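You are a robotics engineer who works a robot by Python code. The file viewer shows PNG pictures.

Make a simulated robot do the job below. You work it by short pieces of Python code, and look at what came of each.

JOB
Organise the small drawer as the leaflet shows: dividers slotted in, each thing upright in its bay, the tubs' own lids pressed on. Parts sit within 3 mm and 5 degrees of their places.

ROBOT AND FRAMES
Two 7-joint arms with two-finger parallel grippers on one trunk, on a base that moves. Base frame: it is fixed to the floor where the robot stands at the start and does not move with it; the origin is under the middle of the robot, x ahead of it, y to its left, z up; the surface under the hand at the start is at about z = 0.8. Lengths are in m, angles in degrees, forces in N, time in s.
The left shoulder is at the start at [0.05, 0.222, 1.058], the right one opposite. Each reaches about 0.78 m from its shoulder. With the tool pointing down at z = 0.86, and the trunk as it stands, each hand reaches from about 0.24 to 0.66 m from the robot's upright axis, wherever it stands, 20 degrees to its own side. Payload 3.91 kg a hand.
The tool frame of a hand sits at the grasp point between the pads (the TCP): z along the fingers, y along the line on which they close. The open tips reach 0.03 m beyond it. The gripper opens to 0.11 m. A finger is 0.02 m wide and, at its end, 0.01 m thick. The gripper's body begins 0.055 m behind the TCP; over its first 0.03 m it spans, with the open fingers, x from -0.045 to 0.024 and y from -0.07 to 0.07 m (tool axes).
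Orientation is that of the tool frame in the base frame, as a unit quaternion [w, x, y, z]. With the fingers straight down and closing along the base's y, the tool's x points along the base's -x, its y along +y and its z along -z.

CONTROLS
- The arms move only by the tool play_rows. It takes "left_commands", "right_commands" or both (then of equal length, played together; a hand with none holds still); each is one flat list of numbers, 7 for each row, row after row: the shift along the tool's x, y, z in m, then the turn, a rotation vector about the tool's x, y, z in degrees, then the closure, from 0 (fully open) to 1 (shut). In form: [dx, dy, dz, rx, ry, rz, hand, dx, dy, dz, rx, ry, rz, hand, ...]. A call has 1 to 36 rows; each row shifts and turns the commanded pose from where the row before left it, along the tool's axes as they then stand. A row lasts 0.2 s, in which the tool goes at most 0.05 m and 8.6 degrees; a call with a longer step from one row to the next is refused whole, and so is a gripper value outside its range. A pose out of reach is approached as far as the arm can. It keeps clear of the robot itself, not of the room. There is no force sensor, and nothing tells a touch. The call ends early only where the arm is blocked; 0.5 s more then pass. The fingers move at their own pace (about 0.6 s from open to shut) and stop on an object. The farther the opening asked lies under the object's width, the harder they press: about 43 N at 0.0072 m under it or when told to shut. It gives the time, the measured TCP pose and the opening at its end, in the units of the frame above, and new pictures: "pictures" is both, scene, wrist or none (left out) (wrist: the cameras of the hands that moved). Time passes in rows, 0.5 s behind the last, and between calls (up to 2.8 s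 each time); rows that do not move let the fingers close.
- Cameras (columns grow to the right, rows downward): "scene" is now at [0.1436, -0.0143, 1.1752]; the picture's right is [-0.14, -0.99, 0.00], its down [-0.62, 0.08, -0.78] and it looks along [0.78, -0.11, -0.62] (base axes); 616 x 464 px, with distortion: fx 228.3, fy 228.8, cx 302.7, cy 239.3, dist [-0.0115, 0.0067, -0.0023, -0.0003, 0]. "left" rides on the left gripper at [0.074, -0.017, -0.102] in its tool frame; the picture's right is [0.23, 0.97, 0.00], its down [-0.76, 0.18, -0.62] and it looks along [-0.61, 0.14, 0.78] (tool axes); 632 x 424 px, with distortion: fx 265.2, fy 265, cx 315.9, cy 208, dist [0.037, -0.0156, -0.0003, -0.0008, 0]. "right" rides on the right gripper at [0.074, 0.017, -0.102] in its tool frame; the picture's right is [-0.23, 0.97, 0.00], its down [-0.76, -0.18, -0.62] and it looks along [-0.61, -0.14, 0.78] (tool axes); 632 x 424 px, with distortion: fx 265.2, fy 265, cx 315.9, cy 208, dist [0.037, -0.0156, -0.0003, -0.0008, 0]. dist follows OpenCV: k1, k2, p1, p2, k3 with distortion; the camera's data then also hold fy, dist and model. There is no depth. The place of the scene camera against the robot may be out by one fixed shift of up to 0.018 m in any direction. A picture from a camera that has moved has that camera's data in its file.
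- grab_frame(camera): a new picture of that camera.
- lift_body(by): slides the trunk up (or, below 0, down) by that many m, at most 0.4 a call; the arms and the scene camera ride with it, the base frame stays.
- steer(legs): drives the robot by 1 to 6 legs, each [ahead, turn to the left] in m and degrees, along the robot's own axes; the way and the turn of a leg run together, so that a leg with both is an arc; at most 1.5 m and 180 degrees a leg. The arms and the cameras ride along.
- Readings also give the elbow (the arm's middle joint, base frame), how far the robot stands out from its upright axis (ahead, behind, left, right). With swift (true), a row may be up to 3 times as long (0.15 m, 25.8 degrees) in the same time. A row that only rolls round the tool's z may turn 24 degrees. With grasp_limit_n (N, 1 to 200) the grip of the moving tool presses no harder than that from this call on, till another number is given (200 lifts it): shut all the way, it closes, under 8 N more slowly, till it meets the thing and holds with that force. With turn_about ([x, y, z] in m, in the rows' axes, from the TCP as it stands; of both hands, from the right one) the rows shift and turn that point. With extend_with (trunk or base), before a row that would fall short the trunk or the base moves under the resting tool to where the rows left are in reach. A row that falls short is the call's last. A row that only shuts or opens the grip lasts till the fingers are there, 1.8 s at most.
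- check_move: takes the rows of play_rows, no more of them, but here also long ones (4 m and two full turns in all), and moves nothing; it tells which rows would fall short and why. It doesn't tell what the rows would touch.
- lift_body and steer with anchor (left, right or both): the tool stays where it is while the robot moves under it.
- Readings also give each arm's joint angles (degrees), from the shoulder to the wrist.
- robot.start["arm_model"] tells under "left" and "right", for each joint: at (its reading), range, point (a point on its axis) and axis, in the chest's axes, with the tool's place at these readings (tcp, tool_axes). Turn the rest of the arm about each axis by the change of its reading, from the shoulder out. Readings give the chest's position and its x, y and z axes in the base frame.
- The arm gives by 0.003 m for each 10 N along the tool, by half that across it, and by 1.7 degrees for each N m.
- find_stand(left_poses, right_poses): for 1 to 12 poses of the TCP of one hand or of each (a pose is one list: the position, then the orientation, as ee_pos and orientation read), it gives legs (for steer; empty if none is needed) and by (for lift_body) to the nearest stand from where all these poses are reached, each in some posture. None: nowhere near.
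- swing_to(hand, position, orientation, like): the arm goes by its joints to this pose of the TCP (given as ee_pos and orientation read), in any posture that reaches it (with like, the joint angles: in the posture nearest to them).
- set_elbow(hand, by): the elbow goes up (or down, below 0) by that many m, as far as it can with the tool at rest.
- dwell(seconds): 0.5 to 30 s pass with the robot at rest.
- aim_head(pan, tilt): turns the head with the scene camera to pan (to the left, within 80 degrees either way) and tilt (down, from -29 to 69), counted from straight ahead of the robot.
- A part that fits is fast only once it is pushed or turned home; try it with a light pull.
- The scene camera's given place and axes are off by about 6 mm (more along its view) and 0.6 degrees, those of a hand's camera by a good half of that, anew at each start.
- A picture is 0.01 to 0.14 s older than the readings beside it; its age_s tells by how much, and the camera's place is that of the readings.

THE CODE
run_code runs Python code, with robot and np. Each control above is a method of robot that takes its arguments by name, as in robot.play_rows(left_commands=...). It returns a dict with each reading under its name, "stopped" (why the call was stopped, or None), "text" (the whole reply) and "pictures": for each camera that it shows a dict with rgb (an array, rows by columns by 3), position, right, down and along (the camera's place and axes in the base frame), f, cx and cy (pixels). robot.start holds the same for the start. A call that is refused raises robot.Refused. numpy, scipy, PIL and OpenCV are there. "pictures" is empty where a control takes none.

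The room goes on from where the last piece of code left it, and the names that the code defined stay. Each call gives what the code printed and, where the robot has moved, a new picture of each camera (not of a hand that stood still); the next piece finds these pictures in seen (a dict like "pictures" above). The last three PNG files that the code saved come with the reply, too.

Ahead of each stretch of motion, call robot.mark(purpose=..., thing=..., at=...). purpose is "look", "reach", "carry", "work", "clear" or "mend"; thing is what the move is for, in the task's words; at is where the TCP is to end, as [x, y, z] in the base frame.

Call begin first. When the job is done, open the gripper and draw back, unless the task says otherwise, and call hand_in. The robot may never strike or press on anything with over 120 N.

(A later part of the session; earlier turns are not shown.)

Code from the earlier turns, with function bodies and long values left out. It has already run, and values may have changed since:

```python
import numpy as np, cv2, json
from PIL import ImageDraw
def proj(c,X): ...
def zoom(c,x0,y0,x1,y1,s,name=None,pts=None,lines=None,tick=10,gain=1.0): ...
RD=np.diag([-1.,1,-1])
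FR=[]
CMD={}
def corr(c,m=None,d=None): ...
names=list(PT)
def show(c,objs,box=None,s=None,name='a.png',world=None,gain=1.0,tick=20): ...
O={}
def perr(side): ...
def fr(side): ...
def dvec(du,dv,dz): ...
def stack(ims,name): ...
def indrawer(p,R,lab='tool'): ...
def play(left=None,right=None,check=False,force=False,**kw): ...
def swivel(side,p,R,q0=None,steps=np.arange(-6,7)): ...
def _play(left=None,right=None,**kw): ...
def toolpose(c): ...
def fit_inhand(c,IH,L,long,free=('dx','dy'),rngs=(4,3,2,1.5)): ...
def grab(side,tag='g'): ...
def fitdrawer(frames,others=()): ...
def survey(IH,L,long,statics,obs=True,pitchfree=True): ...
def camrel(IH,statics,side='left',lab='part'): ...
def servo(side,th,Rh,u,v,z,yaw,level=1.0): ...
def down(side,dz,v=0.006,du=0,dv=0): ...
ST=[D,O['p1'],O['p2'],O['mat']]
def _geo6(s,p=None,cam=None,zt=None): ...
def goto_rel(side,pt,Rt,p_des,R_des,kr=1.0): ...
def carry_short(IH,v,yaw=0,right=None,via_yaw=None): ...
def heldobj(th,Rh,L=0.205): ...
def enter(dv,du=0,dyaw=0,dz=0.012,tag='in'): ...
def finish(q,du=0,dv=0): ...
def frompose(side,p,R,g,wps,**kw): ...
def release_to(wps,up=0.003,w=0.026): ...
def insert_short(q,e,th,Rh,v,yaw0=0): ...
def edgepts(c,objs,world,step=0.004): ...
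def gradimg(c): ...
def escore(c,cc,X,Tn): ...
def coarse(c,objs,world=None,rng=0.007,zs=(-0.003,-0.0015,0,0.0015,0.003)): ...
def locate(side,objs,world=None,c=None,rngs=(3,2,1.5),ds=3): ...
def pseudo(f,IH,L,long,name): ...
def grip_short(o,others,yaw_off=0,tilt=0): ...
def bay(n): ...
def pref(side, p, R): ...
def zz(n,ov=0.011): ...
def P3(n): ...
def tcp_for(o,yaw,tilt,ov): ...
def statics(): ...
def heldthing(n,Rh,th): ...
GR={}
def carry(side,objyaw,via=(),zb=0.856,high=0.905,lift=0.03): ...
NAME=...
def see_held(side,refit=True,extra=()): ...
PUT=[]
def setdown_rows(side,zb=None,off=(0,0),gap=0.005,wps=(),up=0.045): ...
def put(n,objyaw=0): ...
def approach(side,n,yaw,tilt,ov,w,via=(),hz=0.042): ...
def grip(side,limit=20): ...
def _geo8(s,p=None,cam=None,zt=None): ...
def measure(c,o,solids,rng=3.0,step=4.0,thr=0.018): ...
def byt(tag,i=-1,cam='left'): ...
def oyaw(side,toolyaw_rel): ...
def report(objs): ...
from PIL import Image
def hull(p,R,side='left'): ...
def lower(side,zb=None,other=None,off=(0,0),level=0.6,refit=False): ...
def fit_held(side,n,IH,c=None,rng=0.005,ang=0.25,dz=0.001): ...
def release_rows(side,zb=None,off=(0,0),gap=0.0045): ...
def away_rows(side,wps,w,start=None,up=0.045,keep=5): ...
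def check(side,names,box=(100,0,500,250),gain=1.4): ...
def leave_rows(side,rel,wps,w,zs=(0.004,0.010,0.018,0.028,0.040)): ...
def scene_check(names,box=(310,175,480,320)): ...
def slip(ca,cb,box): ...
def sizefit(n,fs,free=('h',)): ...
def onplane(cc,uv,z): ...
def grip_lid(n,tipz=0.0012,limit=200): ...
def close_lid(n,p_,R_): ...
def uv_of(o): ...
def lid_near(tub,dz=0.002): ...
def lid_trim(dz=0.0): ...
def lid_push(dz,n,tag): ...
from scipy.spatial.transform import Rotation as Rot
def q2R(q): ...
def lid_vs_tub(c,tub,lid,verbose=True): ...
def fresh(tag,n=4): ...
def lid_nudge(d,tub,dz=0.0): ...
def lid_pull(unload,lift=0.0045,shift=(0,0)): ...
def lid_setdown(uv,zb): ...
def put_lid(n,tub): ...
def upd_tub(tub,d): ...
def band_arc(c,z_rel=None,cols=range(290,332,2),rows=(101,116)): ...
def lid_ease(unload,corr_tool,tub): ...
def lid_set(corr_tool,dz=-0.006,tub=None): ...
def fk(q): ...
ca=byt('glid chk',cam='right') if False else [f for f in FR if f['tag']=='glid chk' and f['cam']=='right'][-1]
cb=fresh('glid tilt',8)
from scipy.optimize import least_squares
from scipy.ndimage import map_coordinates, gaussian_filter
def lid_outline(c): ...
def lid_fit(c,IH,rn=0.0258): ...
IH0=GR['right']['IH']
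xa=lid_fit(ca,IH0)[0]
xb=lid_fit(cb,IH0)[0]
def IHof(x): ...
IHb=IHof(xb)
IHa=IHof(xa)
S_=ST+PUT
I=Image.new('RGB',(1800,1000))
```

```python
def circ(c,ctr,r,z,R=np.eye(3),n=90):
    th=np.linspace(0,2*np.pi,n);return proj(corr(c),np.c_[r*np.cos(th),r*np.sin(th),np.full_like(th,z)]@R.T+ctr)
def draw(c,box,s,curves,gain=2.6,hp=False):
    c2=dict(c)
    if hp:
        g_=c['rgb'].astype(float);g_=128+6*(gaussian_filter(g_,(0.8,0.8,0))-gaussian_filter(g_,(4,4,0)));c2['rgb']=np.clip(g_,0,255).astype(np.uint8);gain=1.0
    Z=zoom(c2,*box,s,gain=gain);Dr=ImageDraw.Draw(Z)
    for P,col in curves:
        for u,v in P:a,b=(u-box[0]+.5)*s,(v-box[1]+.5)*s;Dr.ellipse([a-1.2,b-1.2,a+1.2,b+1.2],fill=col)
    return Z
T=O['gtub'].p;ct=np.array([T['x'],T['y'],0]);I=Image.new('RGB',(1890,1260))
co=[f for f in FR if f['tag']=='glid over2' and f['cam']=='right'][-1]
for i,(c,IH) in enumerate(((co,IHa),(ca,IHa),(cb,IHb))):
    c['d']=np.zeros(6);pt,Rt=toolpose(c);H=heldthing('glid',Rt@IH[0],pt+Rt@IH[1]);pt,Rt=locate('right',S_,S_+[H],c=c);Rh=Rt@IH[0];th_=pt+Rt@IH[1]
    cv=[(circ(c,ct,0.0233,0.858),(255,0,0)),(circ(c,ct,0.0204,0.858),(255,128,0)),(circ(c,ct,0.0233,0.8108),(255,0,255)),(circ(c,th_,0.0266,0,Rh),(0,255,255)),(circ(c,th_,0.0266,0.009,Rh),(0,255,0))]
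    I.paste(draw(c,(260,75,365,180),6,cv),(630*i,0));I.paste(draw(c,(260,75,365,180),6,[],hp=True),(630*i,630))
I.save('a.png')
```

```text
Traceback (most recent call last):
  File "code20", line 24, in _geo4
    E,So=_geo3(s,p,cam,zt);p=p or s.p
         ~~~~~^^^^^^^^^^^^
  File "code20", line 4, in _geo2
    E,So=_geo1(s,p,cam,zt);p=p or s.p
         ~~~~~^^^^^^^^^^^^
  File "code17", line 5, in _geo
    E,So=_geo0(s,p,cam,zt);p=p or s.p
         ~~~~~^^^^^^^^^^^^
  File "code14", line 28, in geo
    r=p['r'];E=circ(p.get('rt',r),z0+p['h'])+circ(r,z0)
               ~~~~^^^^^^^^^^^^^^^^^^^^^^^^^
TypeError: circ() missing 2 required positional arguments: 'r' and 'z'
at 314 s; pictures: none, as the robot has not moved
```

```python
import linecache
pcirc=circ
def circ(r,z,n=24):
    a=np.linspace(0,2*np.pi,n+1);r=r*(1+0.5*(1/np.cos(np.pi/n)-1)*1.3);p=np.c_[r*np.cos(a),r*np.sin(a),np.full(n+1,z)];return list(np.stack([p[:-1],p[1:]],1))
# which of the globals I just assigned are used by helpers?
import types,dis
used={}
for k,v in list(globals().items()):
    if isinstance(v,types.FunctionType):
        def names(co_):
            s={i.argval for i in dis.get_instructions(co_) if i.opname in('LOAD_GLOBAL','LOAD_NAME')}
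            for x in co_.co_consts:
                if isinstance(x,types.CodeType): s|=names(x)
            return s
        for nm in names(v.__code__)&{'T','ct','co','ca','cb','S_','J','E','q','am','rd','fs','w','P','x','r','I','Z','Dr','H','g','c','o','e','t','fk','p0','R0','near','far','model','draw','cs','d','f','k','v','s','y','i','uv','L','l','cp','cR','cm','Rd','td','pt','Rt'}: used.setdefault(nm,[]).append(k)
print(used)
Tg=O['gtub'].p;ct=np.array([Tg['x'],Tg['y'],0]);I=Image.new('RGB',(1890,1260))
for i,(c,IH) in enumerate(((co,IHa),(ca,IHa),(cb,IHb))):
    c['d']=np.zeros(6);pt,Rt=toolpose(c);H=heldthing('glid',Rt@IH[0],pt+Rt@IH[1]);pt,Rt=locate('right',S_,S_+[H],c=c);Rh=Rt@IH[0];th_=pt+Rt@IH[1]
    cv=[(pcirc(c,ct,0.0233,0.858),(255,0,0)),(pcirc(c,ct,0.0204,0.858),(255,128,0)),(pcirc(c,ct,0.0233,0.8108),(255,0,255)),(pcirc(c,th_,0.0266,0,Rh),(0,255,255)),(pcirc(c,th_,0.0266,0.009,Rh),(0,255,0))]
    I.paste(draw(c,(260,75,365,180),6,cv),(630*i,0));I.paste(draw(c,(260,75,365,180),6,[],hp=True),(630*i,630))
I.save('a.png')
```

```text
{'rd': ['fk'], 'fk': ['ik', 'swivel'], 'r': ['look']}
  locate n 461 med 0.38 d [ 0.7 -1.  -0.7] [-0.21 -0.25 -0.05]
  locate n 388 med 0.28 d [ 0.7 -0.3 -1. ] [ 0.07 -0.08 -0.28]
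  locate n 380 med 0.32 d [ 0.4 -1.3 -0.4] [ 0.01 -0.17 -0.15]
at 314 s; pictures: a.png
```

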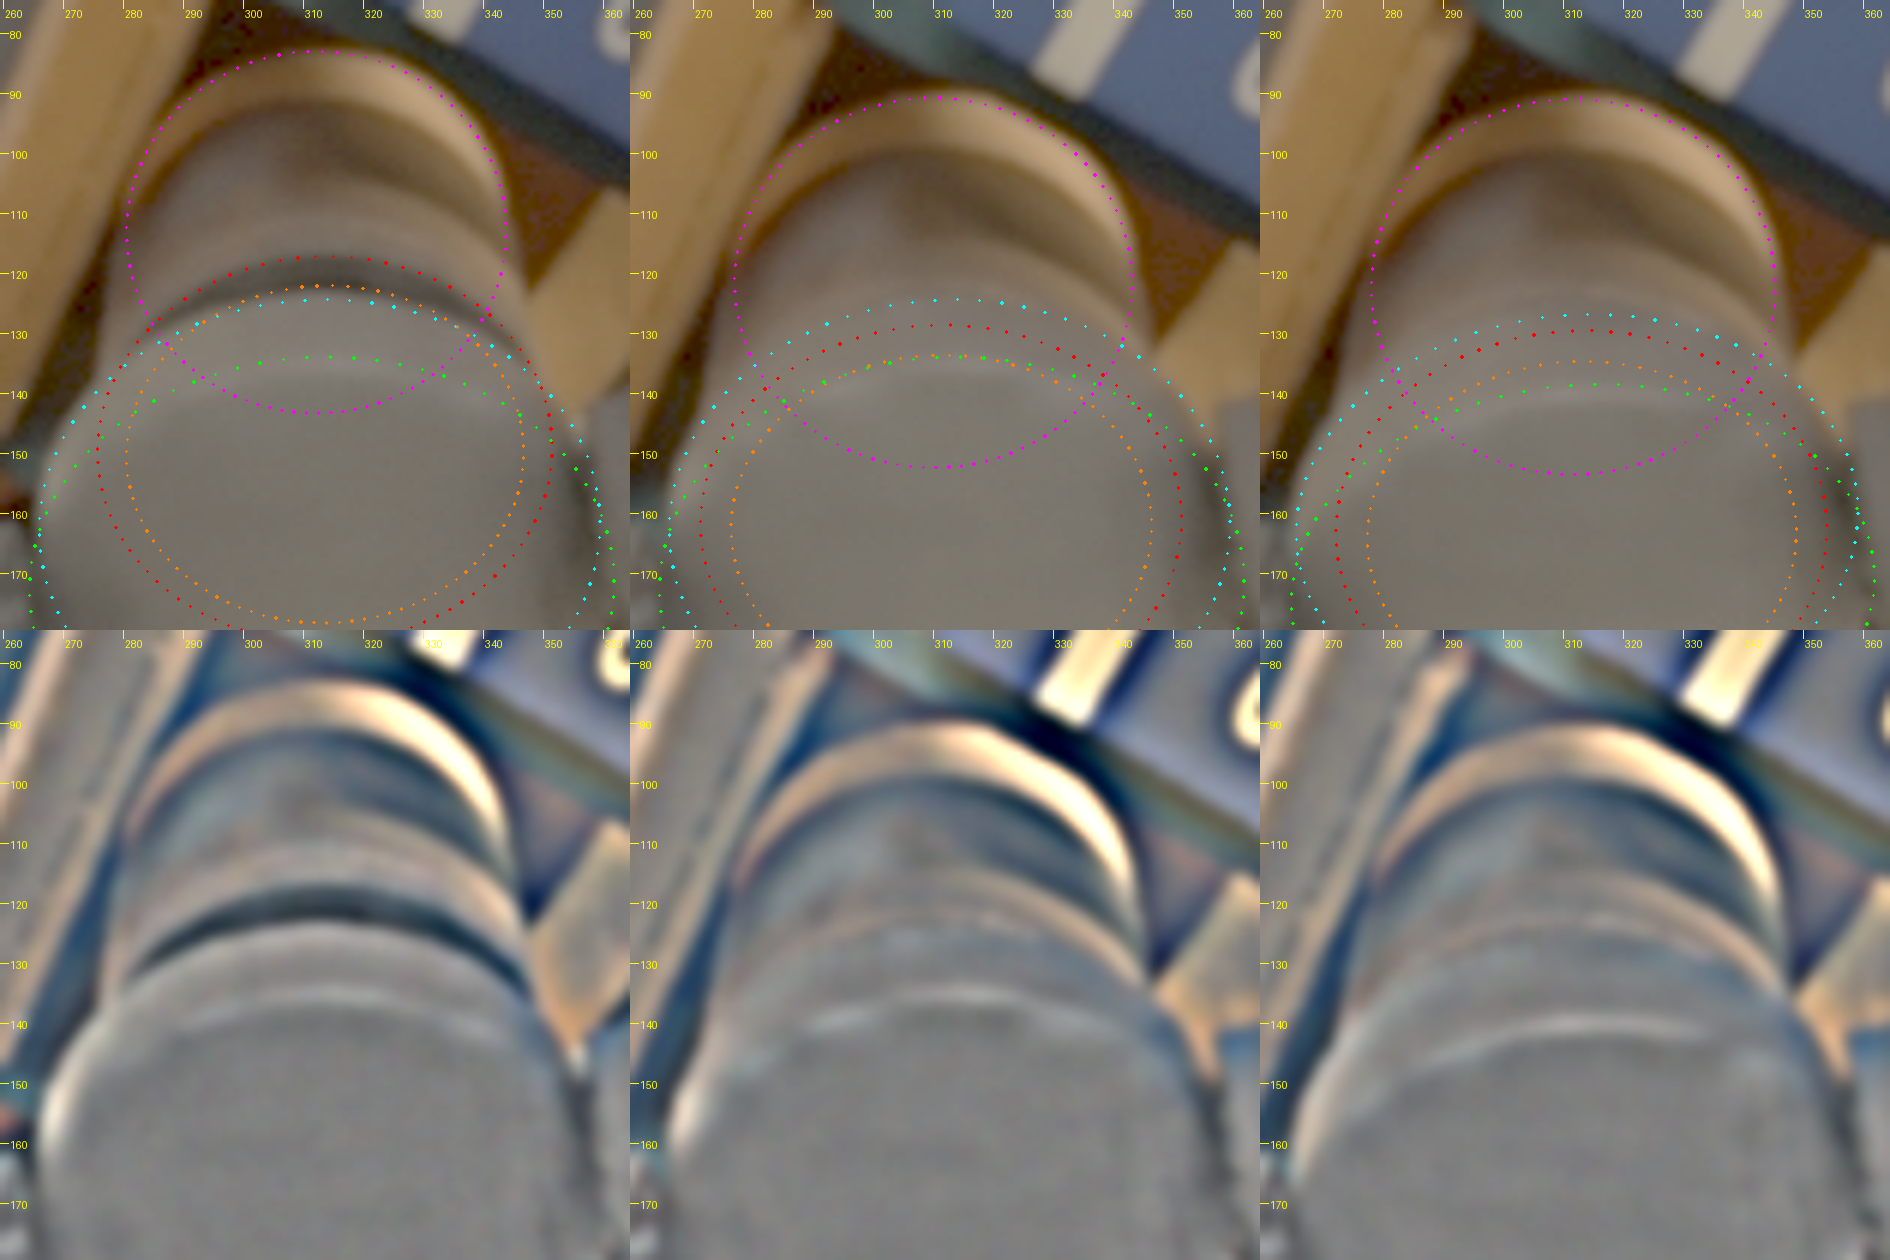

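```python
import ast
for k in list(linecache.cache):
    if k.startswith('code'):
        src=''.join(linecache.getlines(k))
        if 'def fk(' in src:
            for nd in ast.parse(src).body:
                if isinstance(nd,ast.FunctionDef) and nd.name=='fk': print(k);print(ast.get_source_segment(src,nd));FKSRC=globals().get('FKSRC',[])+[(k,ast.get_source_segment(src,nd))]
fk_new=fk
old=[s for k,s in FKSRC if 'def fk(q):' not in s]
if old: exec(old[-1],globals());print('restored')
g=GR['right'];g['IH']=IHb
print(CMD['right']['p'],toolpose(cb)[0])
```

```text
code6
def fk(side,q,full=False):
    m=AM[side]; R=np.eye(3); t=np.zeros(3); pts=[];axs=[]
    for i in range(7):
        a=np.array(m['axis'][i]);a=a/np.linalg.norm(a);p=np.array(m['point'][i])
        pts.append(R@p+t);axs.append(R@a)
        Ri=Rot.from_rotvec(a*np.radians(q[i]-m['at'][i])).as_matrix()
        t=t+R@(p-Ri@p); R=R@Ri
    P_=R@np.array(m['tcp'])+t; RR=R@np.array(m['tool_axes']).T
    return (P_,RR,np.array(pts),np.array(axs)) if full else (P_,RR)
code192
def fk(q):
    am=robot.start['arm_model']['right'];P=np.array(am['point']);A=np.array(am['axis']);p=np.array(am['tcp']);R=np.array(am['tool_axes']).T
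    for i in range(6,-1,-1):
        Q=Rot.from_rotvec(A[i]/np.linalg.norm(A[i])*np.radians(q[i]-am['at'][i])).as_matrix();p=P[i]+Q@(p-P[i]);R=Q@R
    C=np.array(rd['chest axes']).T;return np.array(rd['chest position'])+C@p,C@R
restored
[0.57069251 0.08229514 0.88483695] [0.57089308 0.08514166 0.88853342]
at 314 s; pictures: none, as the robot has not moved
```

```python
H,d=lid_ease(0.0045,[0.0018,0.0003],'gtub')
cc_=fr('right');cc_['d']=np.zeros(6);x=lid_fit(cc_,IH0)[0];print('lid in hand',x.round(2))
I=Image.new('RGB',(1680,1120));I.paste(zoom(cb,255,75,375,235,7,gain=2.6),(0,0));I.paste(zoom(cc_,255,75,375,235,7,gain=2.6),(840,0));I.save('a.png')
print('tub band slip',slip(cb,cc_,(282,86,342,104)),'blue',slip(cb,cc_,(325,60,375,90)))
```

```text
glid eased rows 2 t 314.9 stopped None {"right joints allow a turn about the tool's z of": [210.0, -140.0]} chest [0.3302, 0.2133, 1.138]
   right [0.5699, 0.0844, 0.889] err [-0.1  0.4 -0.3] [ 0.09  0.28 -0.17] w 0.0514 q [97.9, 10.5, -109.2, 125.1, -97.9, 77.6, -30.4]
  fused err right [ 0.3  0.3 -0.1] [ 0.08  0.23 -0.11]
  locate n 383 med 0.3 d [ 0.4 -1.2 -0.3] [ 0.06 -0.17 -0.19]
   glid base in drawer: u,v,z [-71.1  25.3 858.2] yaw,pitch,roll [9.18 4.56 5.45]
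   off bay centre (mm) [-0.6 -0.1]
   lowest tip over base 0.0
   band (np.float64(313.62), np.float64(104.89), np.float64(0.0104), 5)
glid eased2 lid-tub in tool [ 0.39 -1.2 ] tub moved [0.44 0.43] lid moved [ 0.53 -0.27 -0.14] [('gtub', 13, np.float64(0.23)), ('hglid', 15, np.float64(0.22))]
lid in hand [-0.15 -0.02 -0.06  0.35  7.11]
tub band slip (0.5, 0.0, 0.99) blue (0.5, 0.0, 1.0)
at 315 s; pictures: scene, a.png
```

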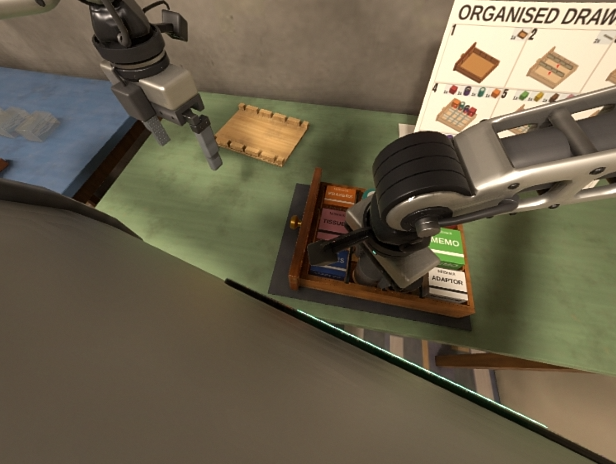

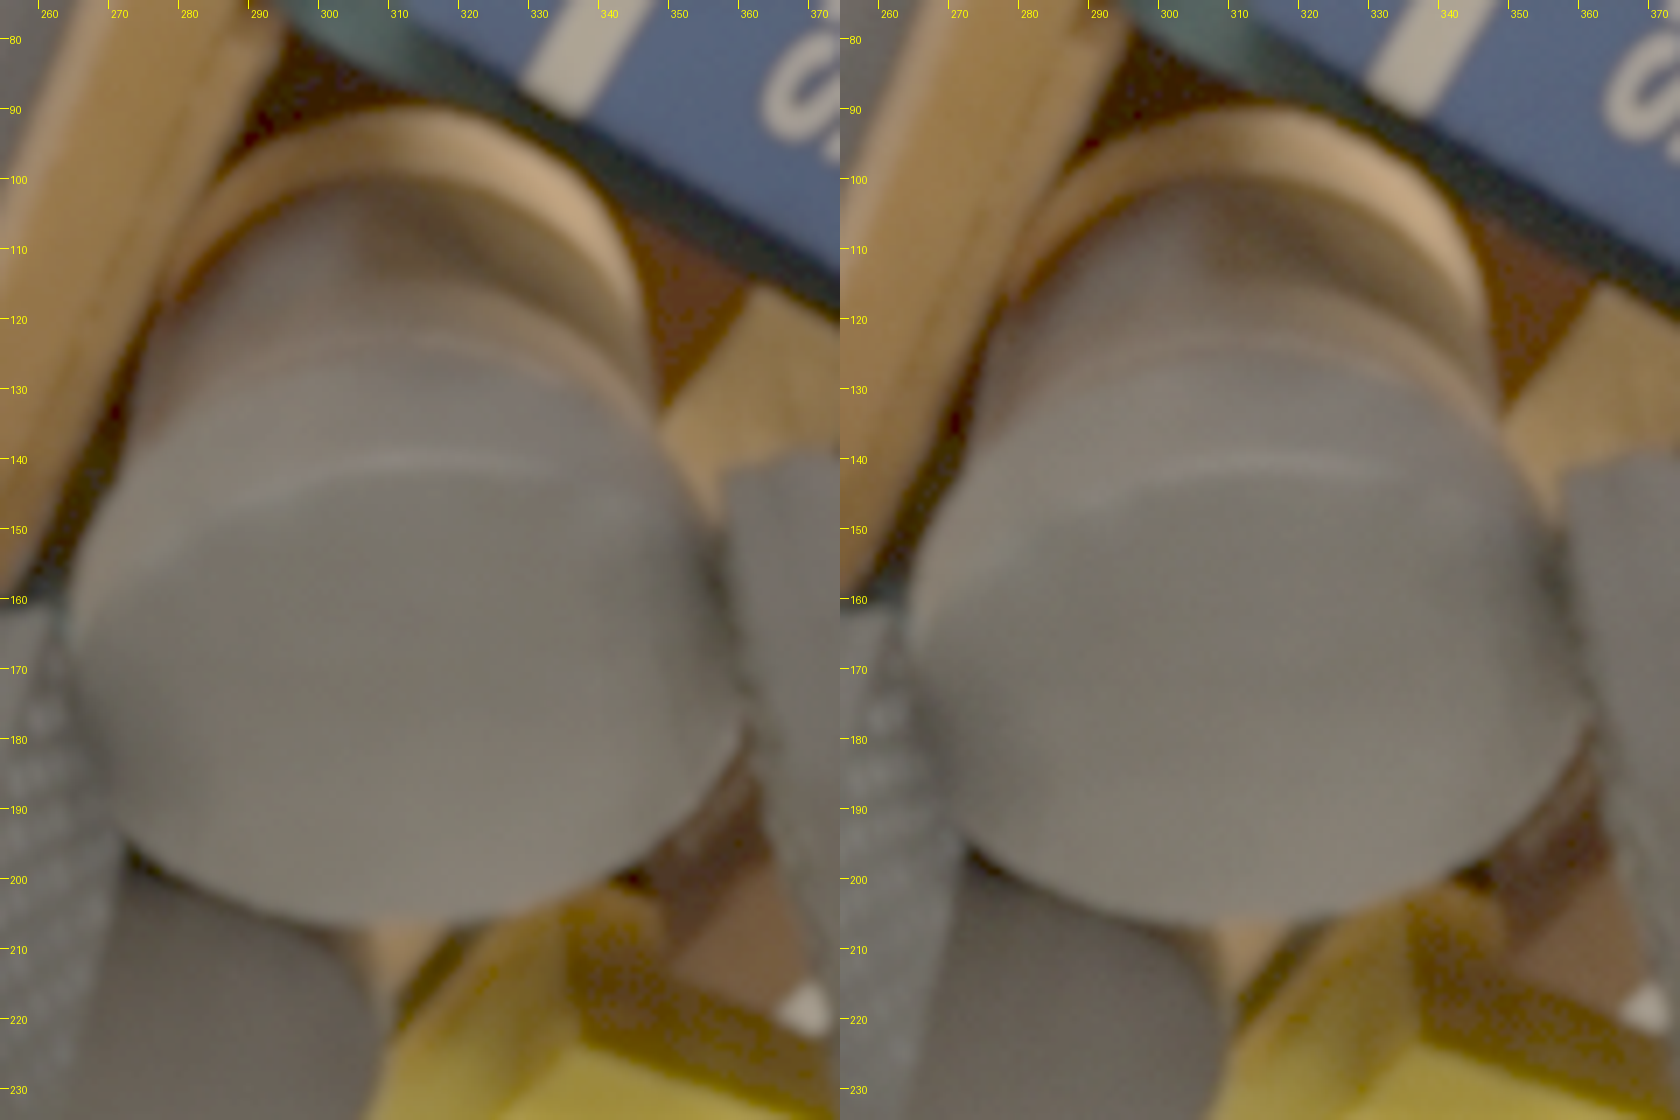

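```python
cprev=fr('right')
H,d=lid_ease(0.0006,[0.0014,0.0011],'gtub')
cc_=fr('right');cc_['d']=np.zeros(6);x=lid_fit(cc_,IH0)[0];print('lid in hand',x.round(2))
I=Image.new('RGB',(1680,1120));I.paste(zoom(cprev,255,75,375,235,7,gain=2.6),(0,0));I.paste(zoom(cc_,255,75,375,235,7,gain=2.6),(840,0));I.save('a.png')
print('tub band slip',slip(cprev,cc_,(282,86,342,104)),'blue',slip(cprev,cc_,(325,60,375,90)))
```

```text
glid eased rows 1 t 315.5 stopped None {"right joints allow a turn about the tool's z of": [210.0, -140.0]} chest [0.3303, 0.2133, 1.1382]
   right [0.5708, 0.0872, 0.8901] err [0.5 1.5 0.2] [-0.02  0.08 -0.16] w 0.0514 q [97.9, 9.8, -109.1, 125.0, -98.0, 77.8, -29.9]
  fused err right [-0.3  1.4  0.1] [-0.01  0.11 -0.11]
  locate n 386 med 0.29 d [ 1.6 -0.9  0.6] [-0.07 -0.2  -0.08]
   glid base in drawer: u,v,z [-71.9  27.5 858.4] yaw,pitch,roll [9.05 4.4  5.28]
   off bay centre (mm) [-1.3  2.1]
   lowest tip over base 0.0
   band (np.float64(301.54), np.float64(111.6), np.float64(-0.0088), 3)
glid eased2 lid-tub in tool [ 3.31 -0.78] tub moved [-0.31  0.88] lid moved [ 0.6  -0.32 -0.16] [('gtub', 9, np.float64(0.25)), ('hglid', 16, np.float64(0.19))]
lid in hand [-0.14 -0.04 -0.07  0.61  7.12]
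tub band slip (-2.25, 3.25, 0.85) blue (-1.5, 5.0, 0.99)
at 315 s; pictures: scene, a.png
```

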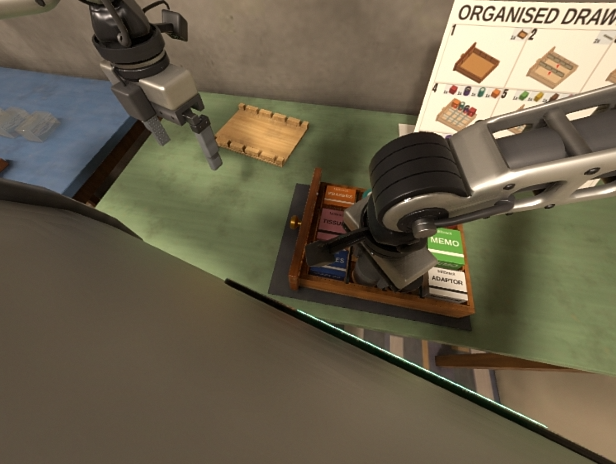

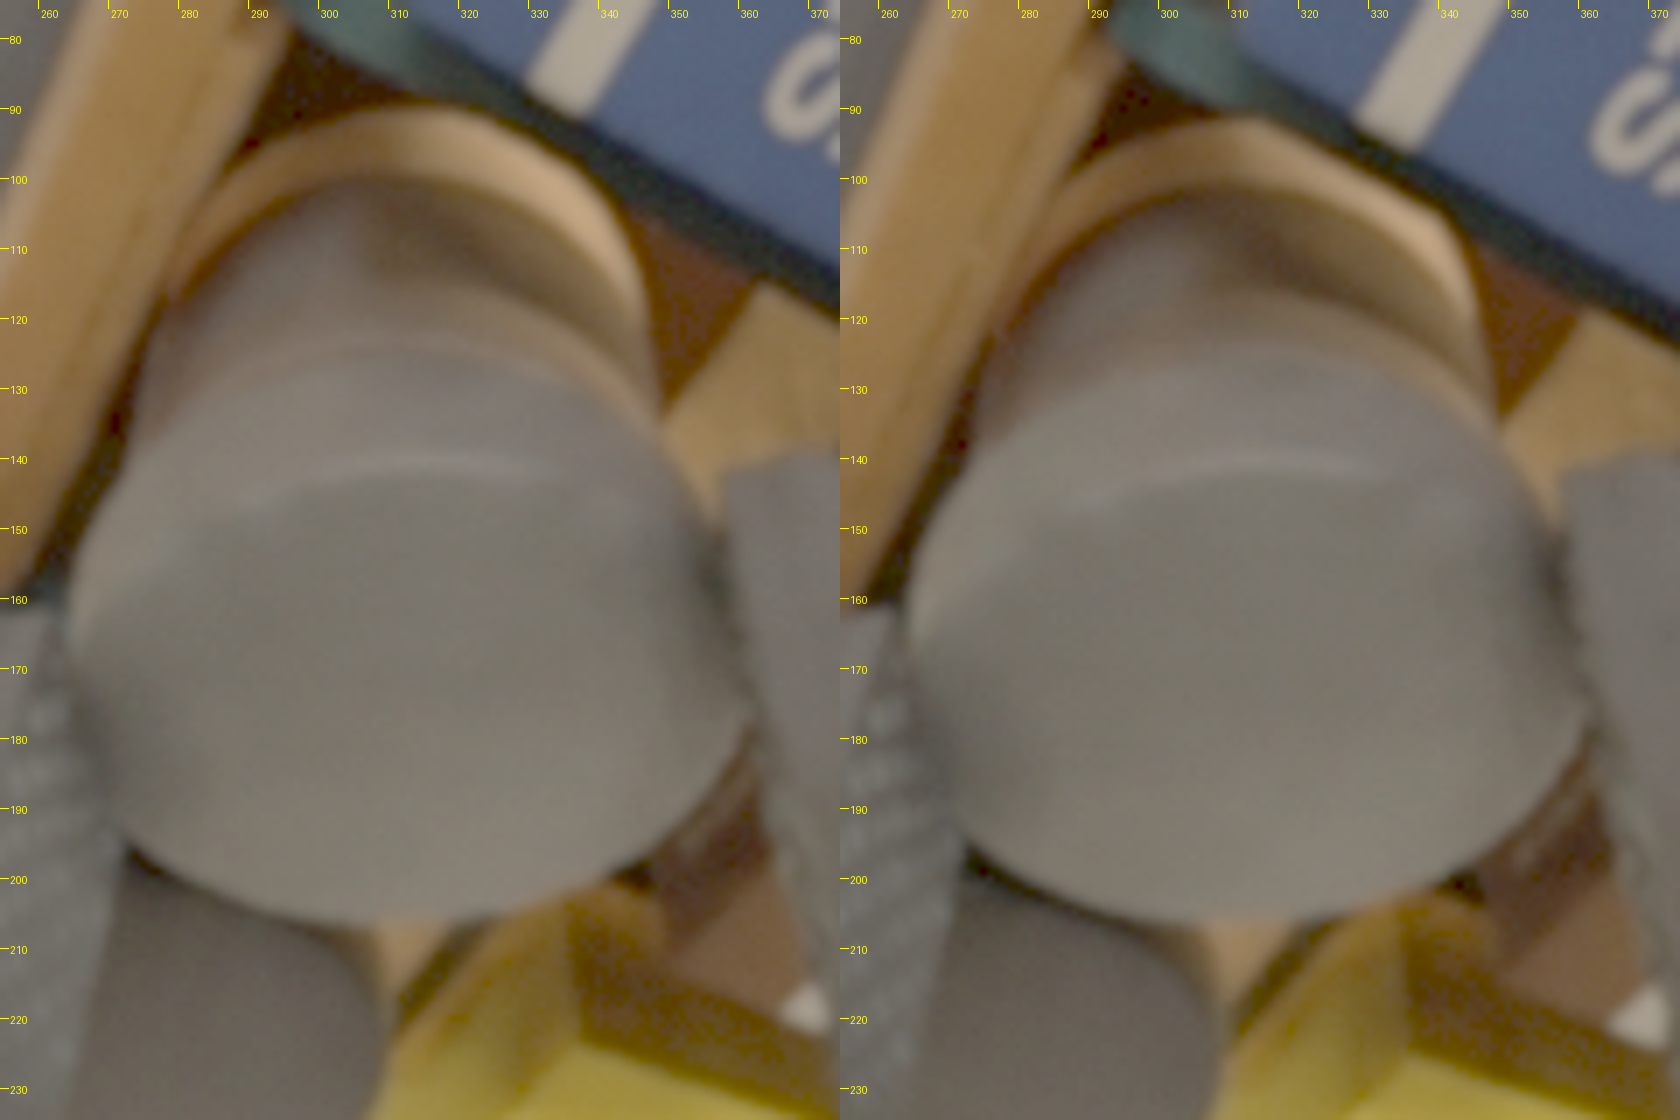

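```python
cprev=fr('right')
H,d=lid_set([0.0,0.0],dz=-0.007,tub='gtub')
cc_=fr('right');cc_['d']=np.zeros(6);x=lid_fit(cc_,IH0)[0];print('lid in hand',x.round(2))
I=Image.new('RGB',(1680,1120));I.paste(zoom(cprev,255,75,375,235,7,gain=2.6),(0,0));I.paste(zoom(cc_,255,75,375,235,7,gain=2.6),(840,0));I.save('a.png')
```

```text
glid set rows 4 t 316.5 stopped None {"right joints allow a turn about the tool's z of": [210.0, -140.0]} chest [0.3298, 0.2132, 1.1384]
   right [0.5721, 0.0876, 0.8885] err [1.8 1.9 5.6] [-0.45 -0.2  -0.16] w 0.0516 q [97.6, 9.3, -109.6, 124.7, -98.7, 78.0, -29.3]
  fused err right [0.8 1.8 4.7] [-0.47 -0.23 -0.18]
  locate n 366 med 0.31 d [ 1.  -0.3 -0.5] [ 0.1  -0.08 -0.3 ]
   glid base in drawer: u,v,z [-71.5  28.1 856.2] yaw,pitch,roll [9.13 4.11 4.92]
   off bay centre (mm) [-0.9  2.7]
   lowest tip over base -0.0
   asked -7.0 went -2.2 (np.float64(309.98), np.float64(102.07), np.float64(0.0138), 20)
glid set2 lid-tub in tool [ 3.43 -0.27] tub moved [-0.52  0.99] lid moved [ 0.32 -0.43 -0.14] [('gtub', 9, np.float64(0.12)), ('hglid', 17, np.float64(0.19))]
lid in hand [-0.21 -0.07 -0.11  0.37  6.47]
at 317 s; pictures: scene, a.png
```

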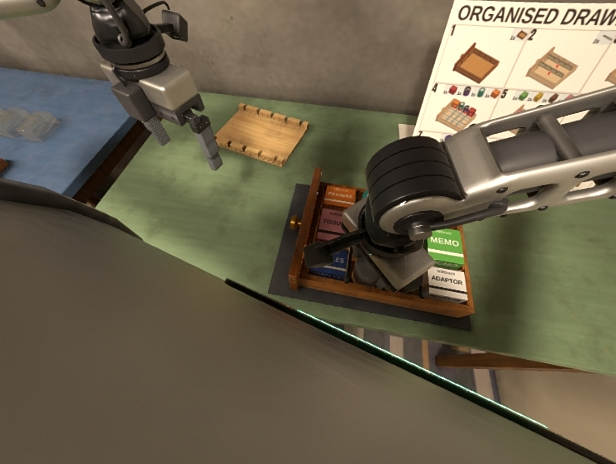

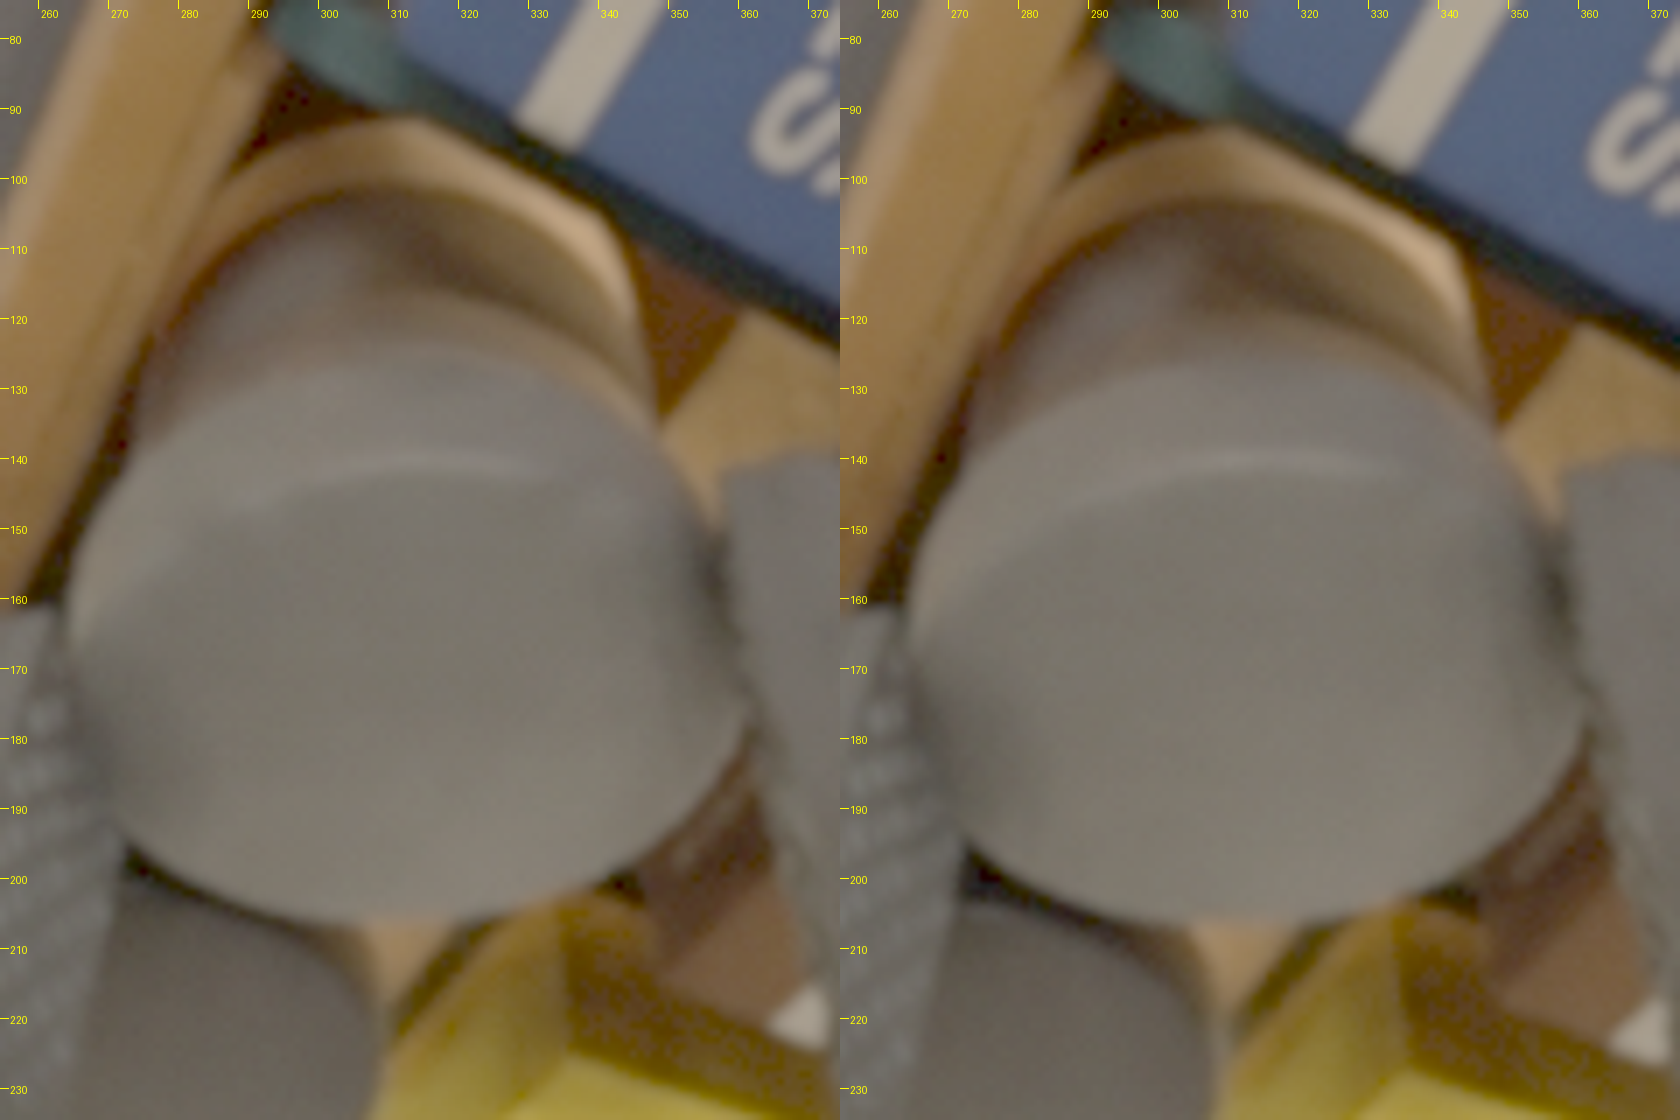

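```python
cprev=fr('right')
robot.mark(purpose="work",thing=NAME['glid'],at=list(CMD['right']['p']+[0,0,0.001]))
H=lid_push(-0.009,5,'press')
cc_=fresh('glid press2',6);cc_['d']=np.zeros(6);x=lid_fit(cc_,IH0)[0];print('lid in hand',x.round(2));GR['right']['IH']=IHof(x);H=see_held('right',refit=False)
I=Image.new('RGB',(1680,1120));I.paste(zoom(cprev,255,75,375,235,7,gain=2.6),(0,0));I.paste(zoom(cc_,255,75,375,235,7,gain=2.6),(840,0));I.save('a.png')
```

```text
glid press rows 5 t 317.7 stopped None {"right joints allow a turn about the tool's z of": [210.0, -140.0]} chest [0.33, 0.2138, 1.1388]
   right [0.5704, 0.0874, 0.8852] err [ 0.1  1.7 11.3] [-0.4  -0.36 -0.15] w 0.0515 q [97.1, 9.2, -109.9, 124.6, -99.4, 77.8, -29.2]
  fused err right [-0.4  1.7 10.4] [-0.43 -0.33 -0.14]
  locate n 362 med 0.34 d [ 1.  -1.  -1.1] [-0.04 -0.04 -0.13]
   glid base in drawer: u,v,z [-72.3  28.6 853.2] yaw,pitch,roll [9.12 3.89 4.89]
   off bay centre (mm) [-1.7  3.2]
   lowest tip over base 0.0
   asked -9.0 went -3.1
lid in hand [-1.28 -0.08 -0.18  0.1  -0.08]
  locate n 364 med 0.35 d [ 1.  -1.  -1.2] [-0.05 -0.03 -0.13]
   glid base in drawer: u,v,z [-71.6  27.8 853.5] yaw,pitch,roll [ 9.03 -0.32 -0.6 ]
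   off bay centre (mm) [-1.1  2.4]
   lowest tip over base -0.3
at 318 s; pictures: scene, a.png
```

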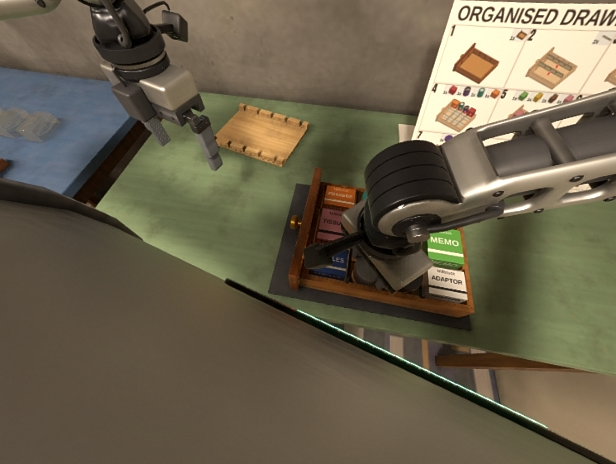

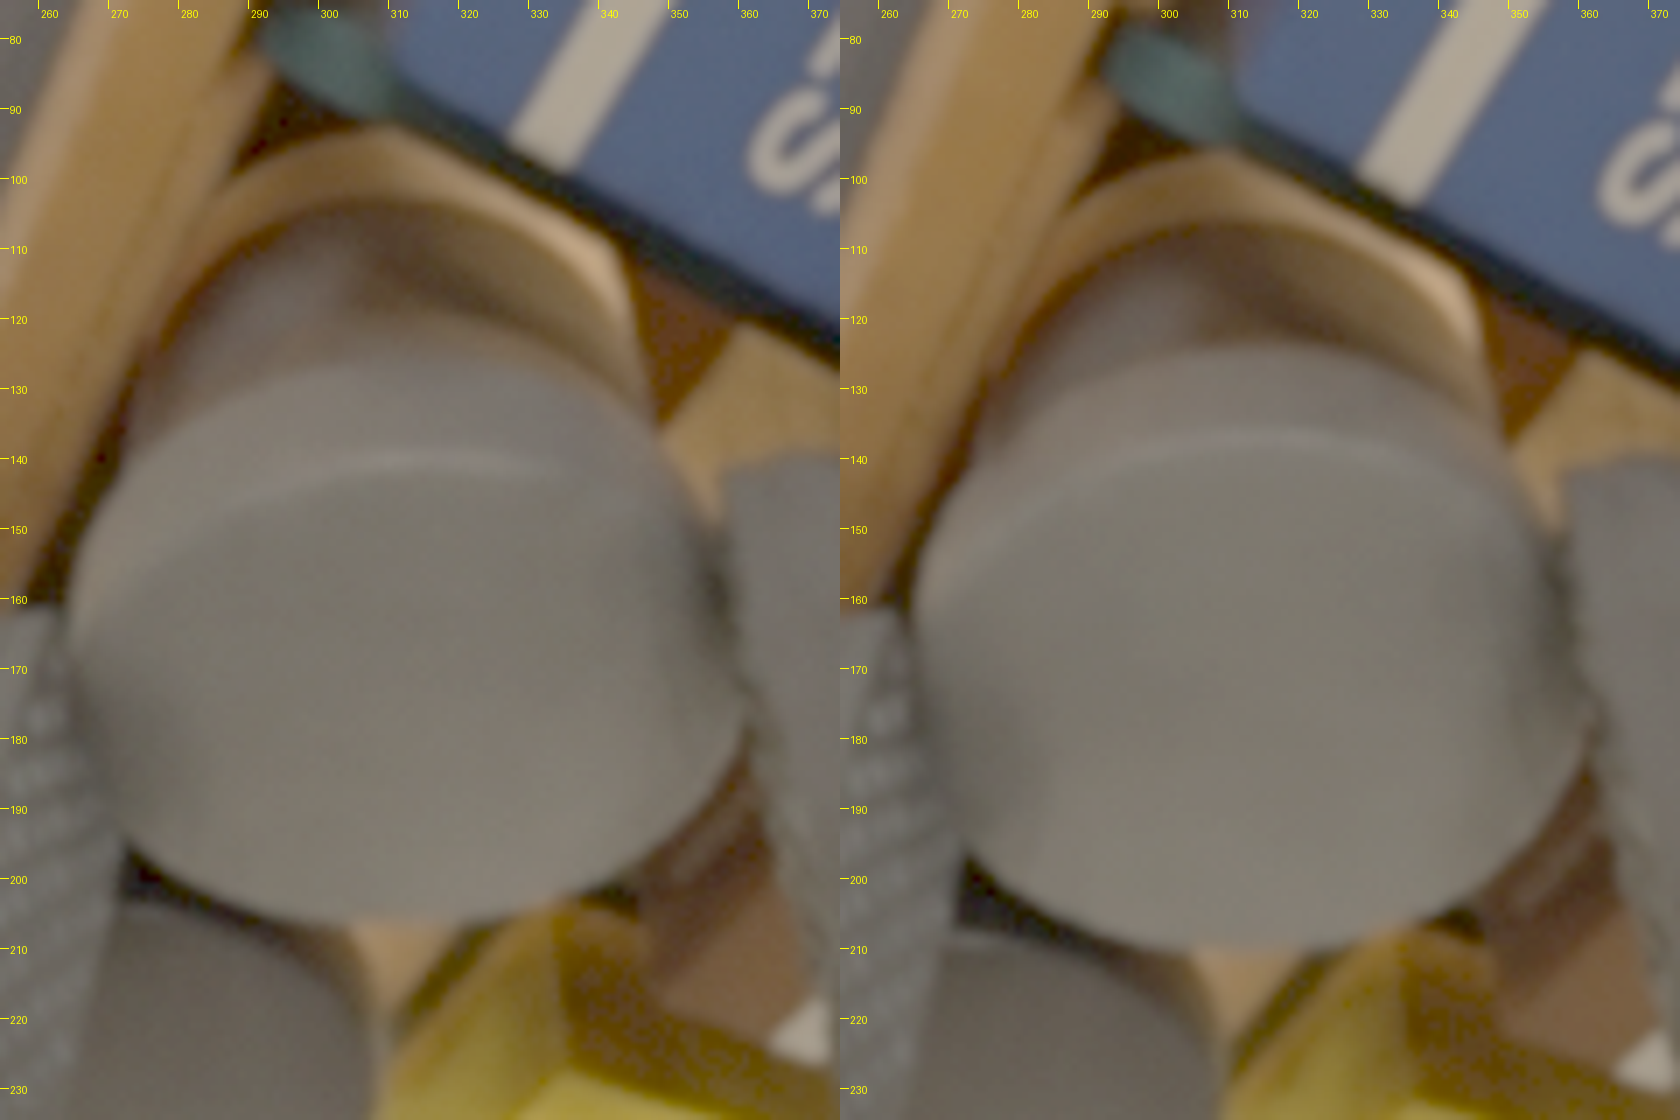

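```python
a,b=lid_pull(0.0103,lift=0.0042,shift=(0.0002,0.0024))
print('tub band slip',slip(a,b,(280,104,335,122)),'blue',slip(a,b,(325,60,375,90)),'lid',slip(a,b,(280,190,345,209)))
b['d']=np.zeros(6);print('lid in hand',lid_fit(b,IH0)[0].round(2))
I=Image.new('RGB',(1680,1120));I.paste(zoom(a,255,75,375,235,7,gain=2.6),(0,0));I.paste(zoom(b,255,75,375,235,7,gain=2.6),(840,0));I.save('a.png')
```

```text
glid pull rows 4 t 318.8 stopped None {"right joints allow a turn about the tool's z of": [210.0, -140.0]} chest [0.3303, 0.2134, 1.1384]
   right [0.5711, 0.0886, 0.8892] err [0.1 0.6 0.8] [-0.01  0.08 -0.26] w 0.0515 q [97.6, 9.5, -109.0, 124.8, -98.1, 78.0, -29.7]
  fused err right [-0.5  0.2  0.4] [-0.04  0.08 -0.2 ]
  locate n 382 med 0.28 d [ 1.3 -0.6 -1.4] [ 0.13 -0.12 -0.3 ]
   glid base in drawer: u,v,z [-71.6  28.7 858.6] yaw,pitch,roll [ 9.07  0.32 -0.11]
   off bay centre (mm) [-1.   3.3]
   lowest tip over base -0.3
tub band slip (0.5, -1.25, 0.91) blue (0.75, -7.75, 0.99) lid (0.0, -0.5, 0.88)
lid in hand [-1.27 -0.13 -0.15  0.06 -0.06]
at 319 s; pictures: scene, right, a.png
```

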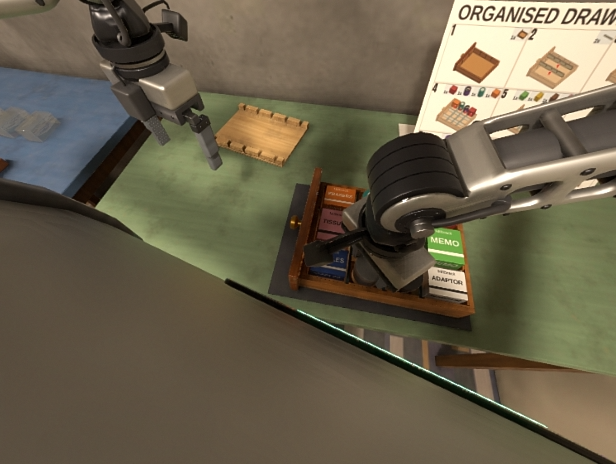

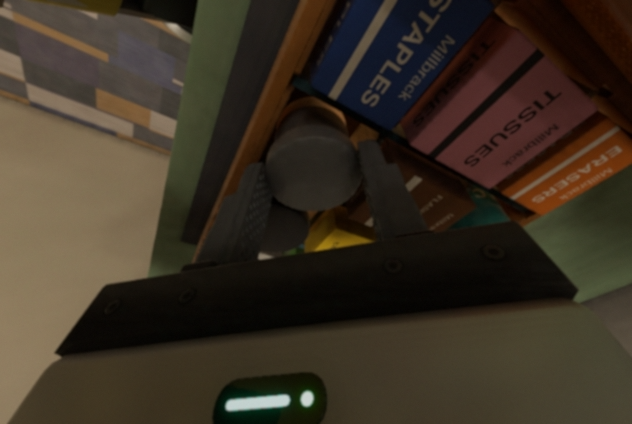

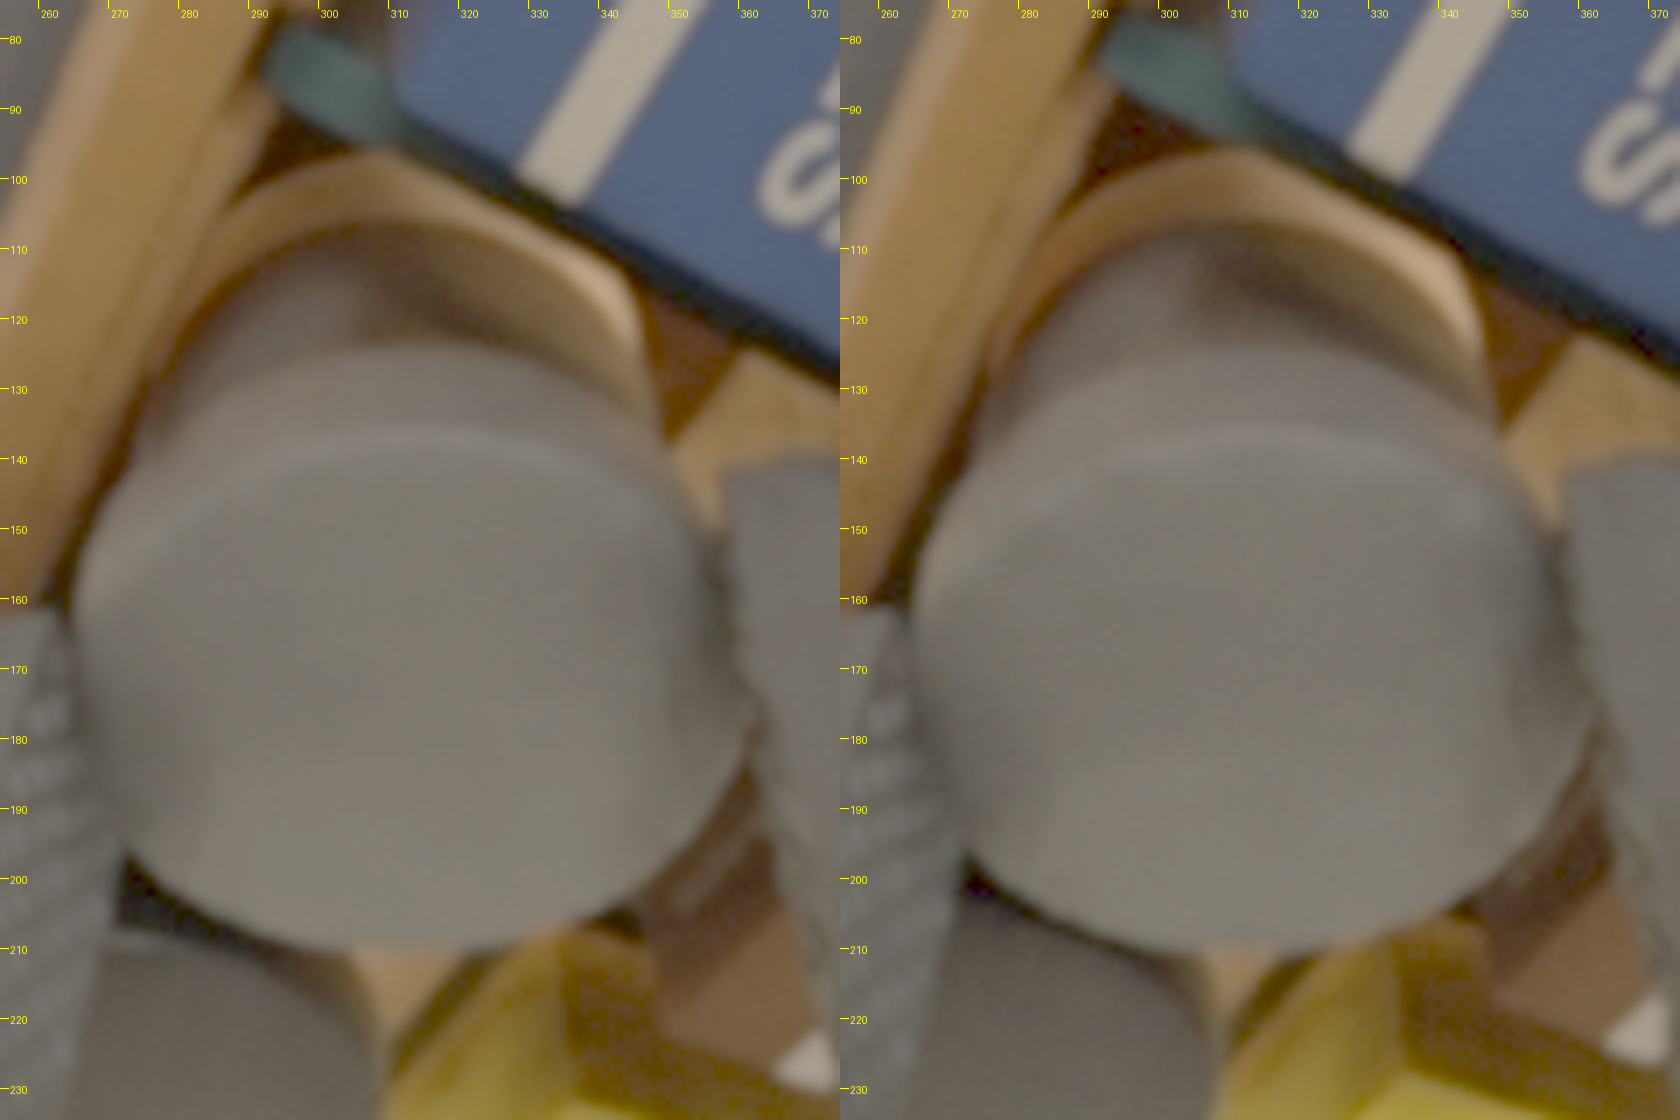

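```python
def band_y(c,xs=range(296,316,2)):
    g_=gaussian_filter(c['rgb'].astype(float)[...,0],0.7);out=[]
    for x in xs:
        ys=np.arange(102,113,0.05);v=map_coordinates(g_,[ys,np.full_like(ys,x)],order=3);out.append(ys[np.argmin(np.gradient(v))])
    return np.array(out)
print(band_y(a).round(1),band_y(b).round(1),(band_y(b)-band_y(a)).mean().round(2))
pa=[]
for c in(a,b):
    c['d']=np.zeros(6);pt,Rt=toolpose(c);H=heldthing('glid',Rt@GR['right']['IH'][0],pt+Rt@GR['right']['IH'][1]);pt,Rt=locate('right',S_,S_+[H],c=c);pa.append(pt+Rt@GR['right']['IH'][1])
for zb in(0.822,0.826):
    print('if tub stayed',[pcirc(c,np.r_[pa[0][:2],0],0.0233,zb,n=720)[:,1].min().round(2) for c in(a,b)],'if dragged only',[pcirc(c,np.r_[p_[:2],0],0.0233,zb,n=720)[:,1].min().round(2) for c,p_ in zip((a,b),pa)],'if it came along',[pcirc(c,np.r_[p_[:2],p_[2]-pa[0][2]],0.0233,zb,n=720)[:,1].min().round(2) for c,p_ in zip((a,b),pa)])
print(bay('gtub'))
```

```text
[108.4 107.7 106.9 106.5 106.2 105.9 105.4 105.4 105.5 105.6] [108.1 107.3 106.7 106.4 105.6 105.6 105.5 105.4 105.6 105.6] -0.16
  locate n 364 med 0.35 d [ 1.  -1.  -1.2] [-0.05 -0.03 -0.13]
  locate n 382 med 0.28 d [ 1.3 -0.6 -1.4] [ 0.13 -0.12 -0.3 ]
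if tub stayed [np.float64(103.58), np.float64(101.51)] if dragged only [np.float64(103.58), np.float64(100.2)] if it came along [np.float64(103.58), np.float64(103.98)]
if tub stayed [np.float64(106.77), np.float64(104.49)] if dragged only [np.float64(106.77), np.float64(103.17)] if it came along [np.float64(106.77), np.float64(107.09)]
(-0.07114999999999999, 0.02985)
at 319 s; pictures: none, as the robot has not moved
```

```python
robot.mark(purpose="carry",thing="grey tub with its lid",at=list(CMD['right']['p']+[0,0,-0.0055]))
g=GR['right'];c=CMD['right'];uvt=np.array([-0.0712,0.0290]);d=uvt-g['q'][:2];g['uv']=(-0.07115,0.02985)
p1=c['p']+dvec(d[0],d[1],-0.002);p2=c['p']+dvec(d[0],d[1],0.8530-g['q'][2])
r=play(right=[(p1,c['R'],1.0),(p2,c['R'],1.0)],tag='glid back');perr('right');fresh('glid back2');H=see_held('right',refit=False)
print(r.keys() if isinstance(r,dict) else '')
```

```text
glid back rows 2 t 319.5 stopped None {"right joints allow a turn about the tool's z of": [210.0, -140.0]} chest [0.3301, 0.2133, 1.1386]
   right [0.5708, 0.0885, 0.8852] err [-0.6  0.3  2.3] [-0.07 -0.02 -0.26] w 0.0515 q [97.1, 9.2, -109.6, 124.5, -99.0, 77.7, -29.4]
  fused err right [-0.   0.7  2.1] [-0.02 -0.   -0.21]
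  locate n 353 med 0.33 d [-0.4 -1.1 -0.1] [-0.01 -0.17 -0.06]
   glid base in drawer: u,v,z [-70.9  29.1 853.7] yaw,pitch,roll [ 8.84  0.08 -0.1 ]
   off bay centre (mm) [ 0.2 -0.8]
   lowest tip over base -0.2
dict_keys(['stopped', 'text', 't', 'left_ee_pos', 'left_orientation', 'left_width', 'left_joint angles', 'left_elbow', 'right_ee_pos', 'right_orientation', 'right_width', 'right_joint angles', 'right_elbow', "right joints allow a turn about the tool's z of", 'trunk travel left (down, up)', 'robot x, y, heading', 'stands out', 'chest position', 'chest axes', 'head pan, tilt', 'pictures', 'cmd'])
at 319 s; pictures: scene, right
```

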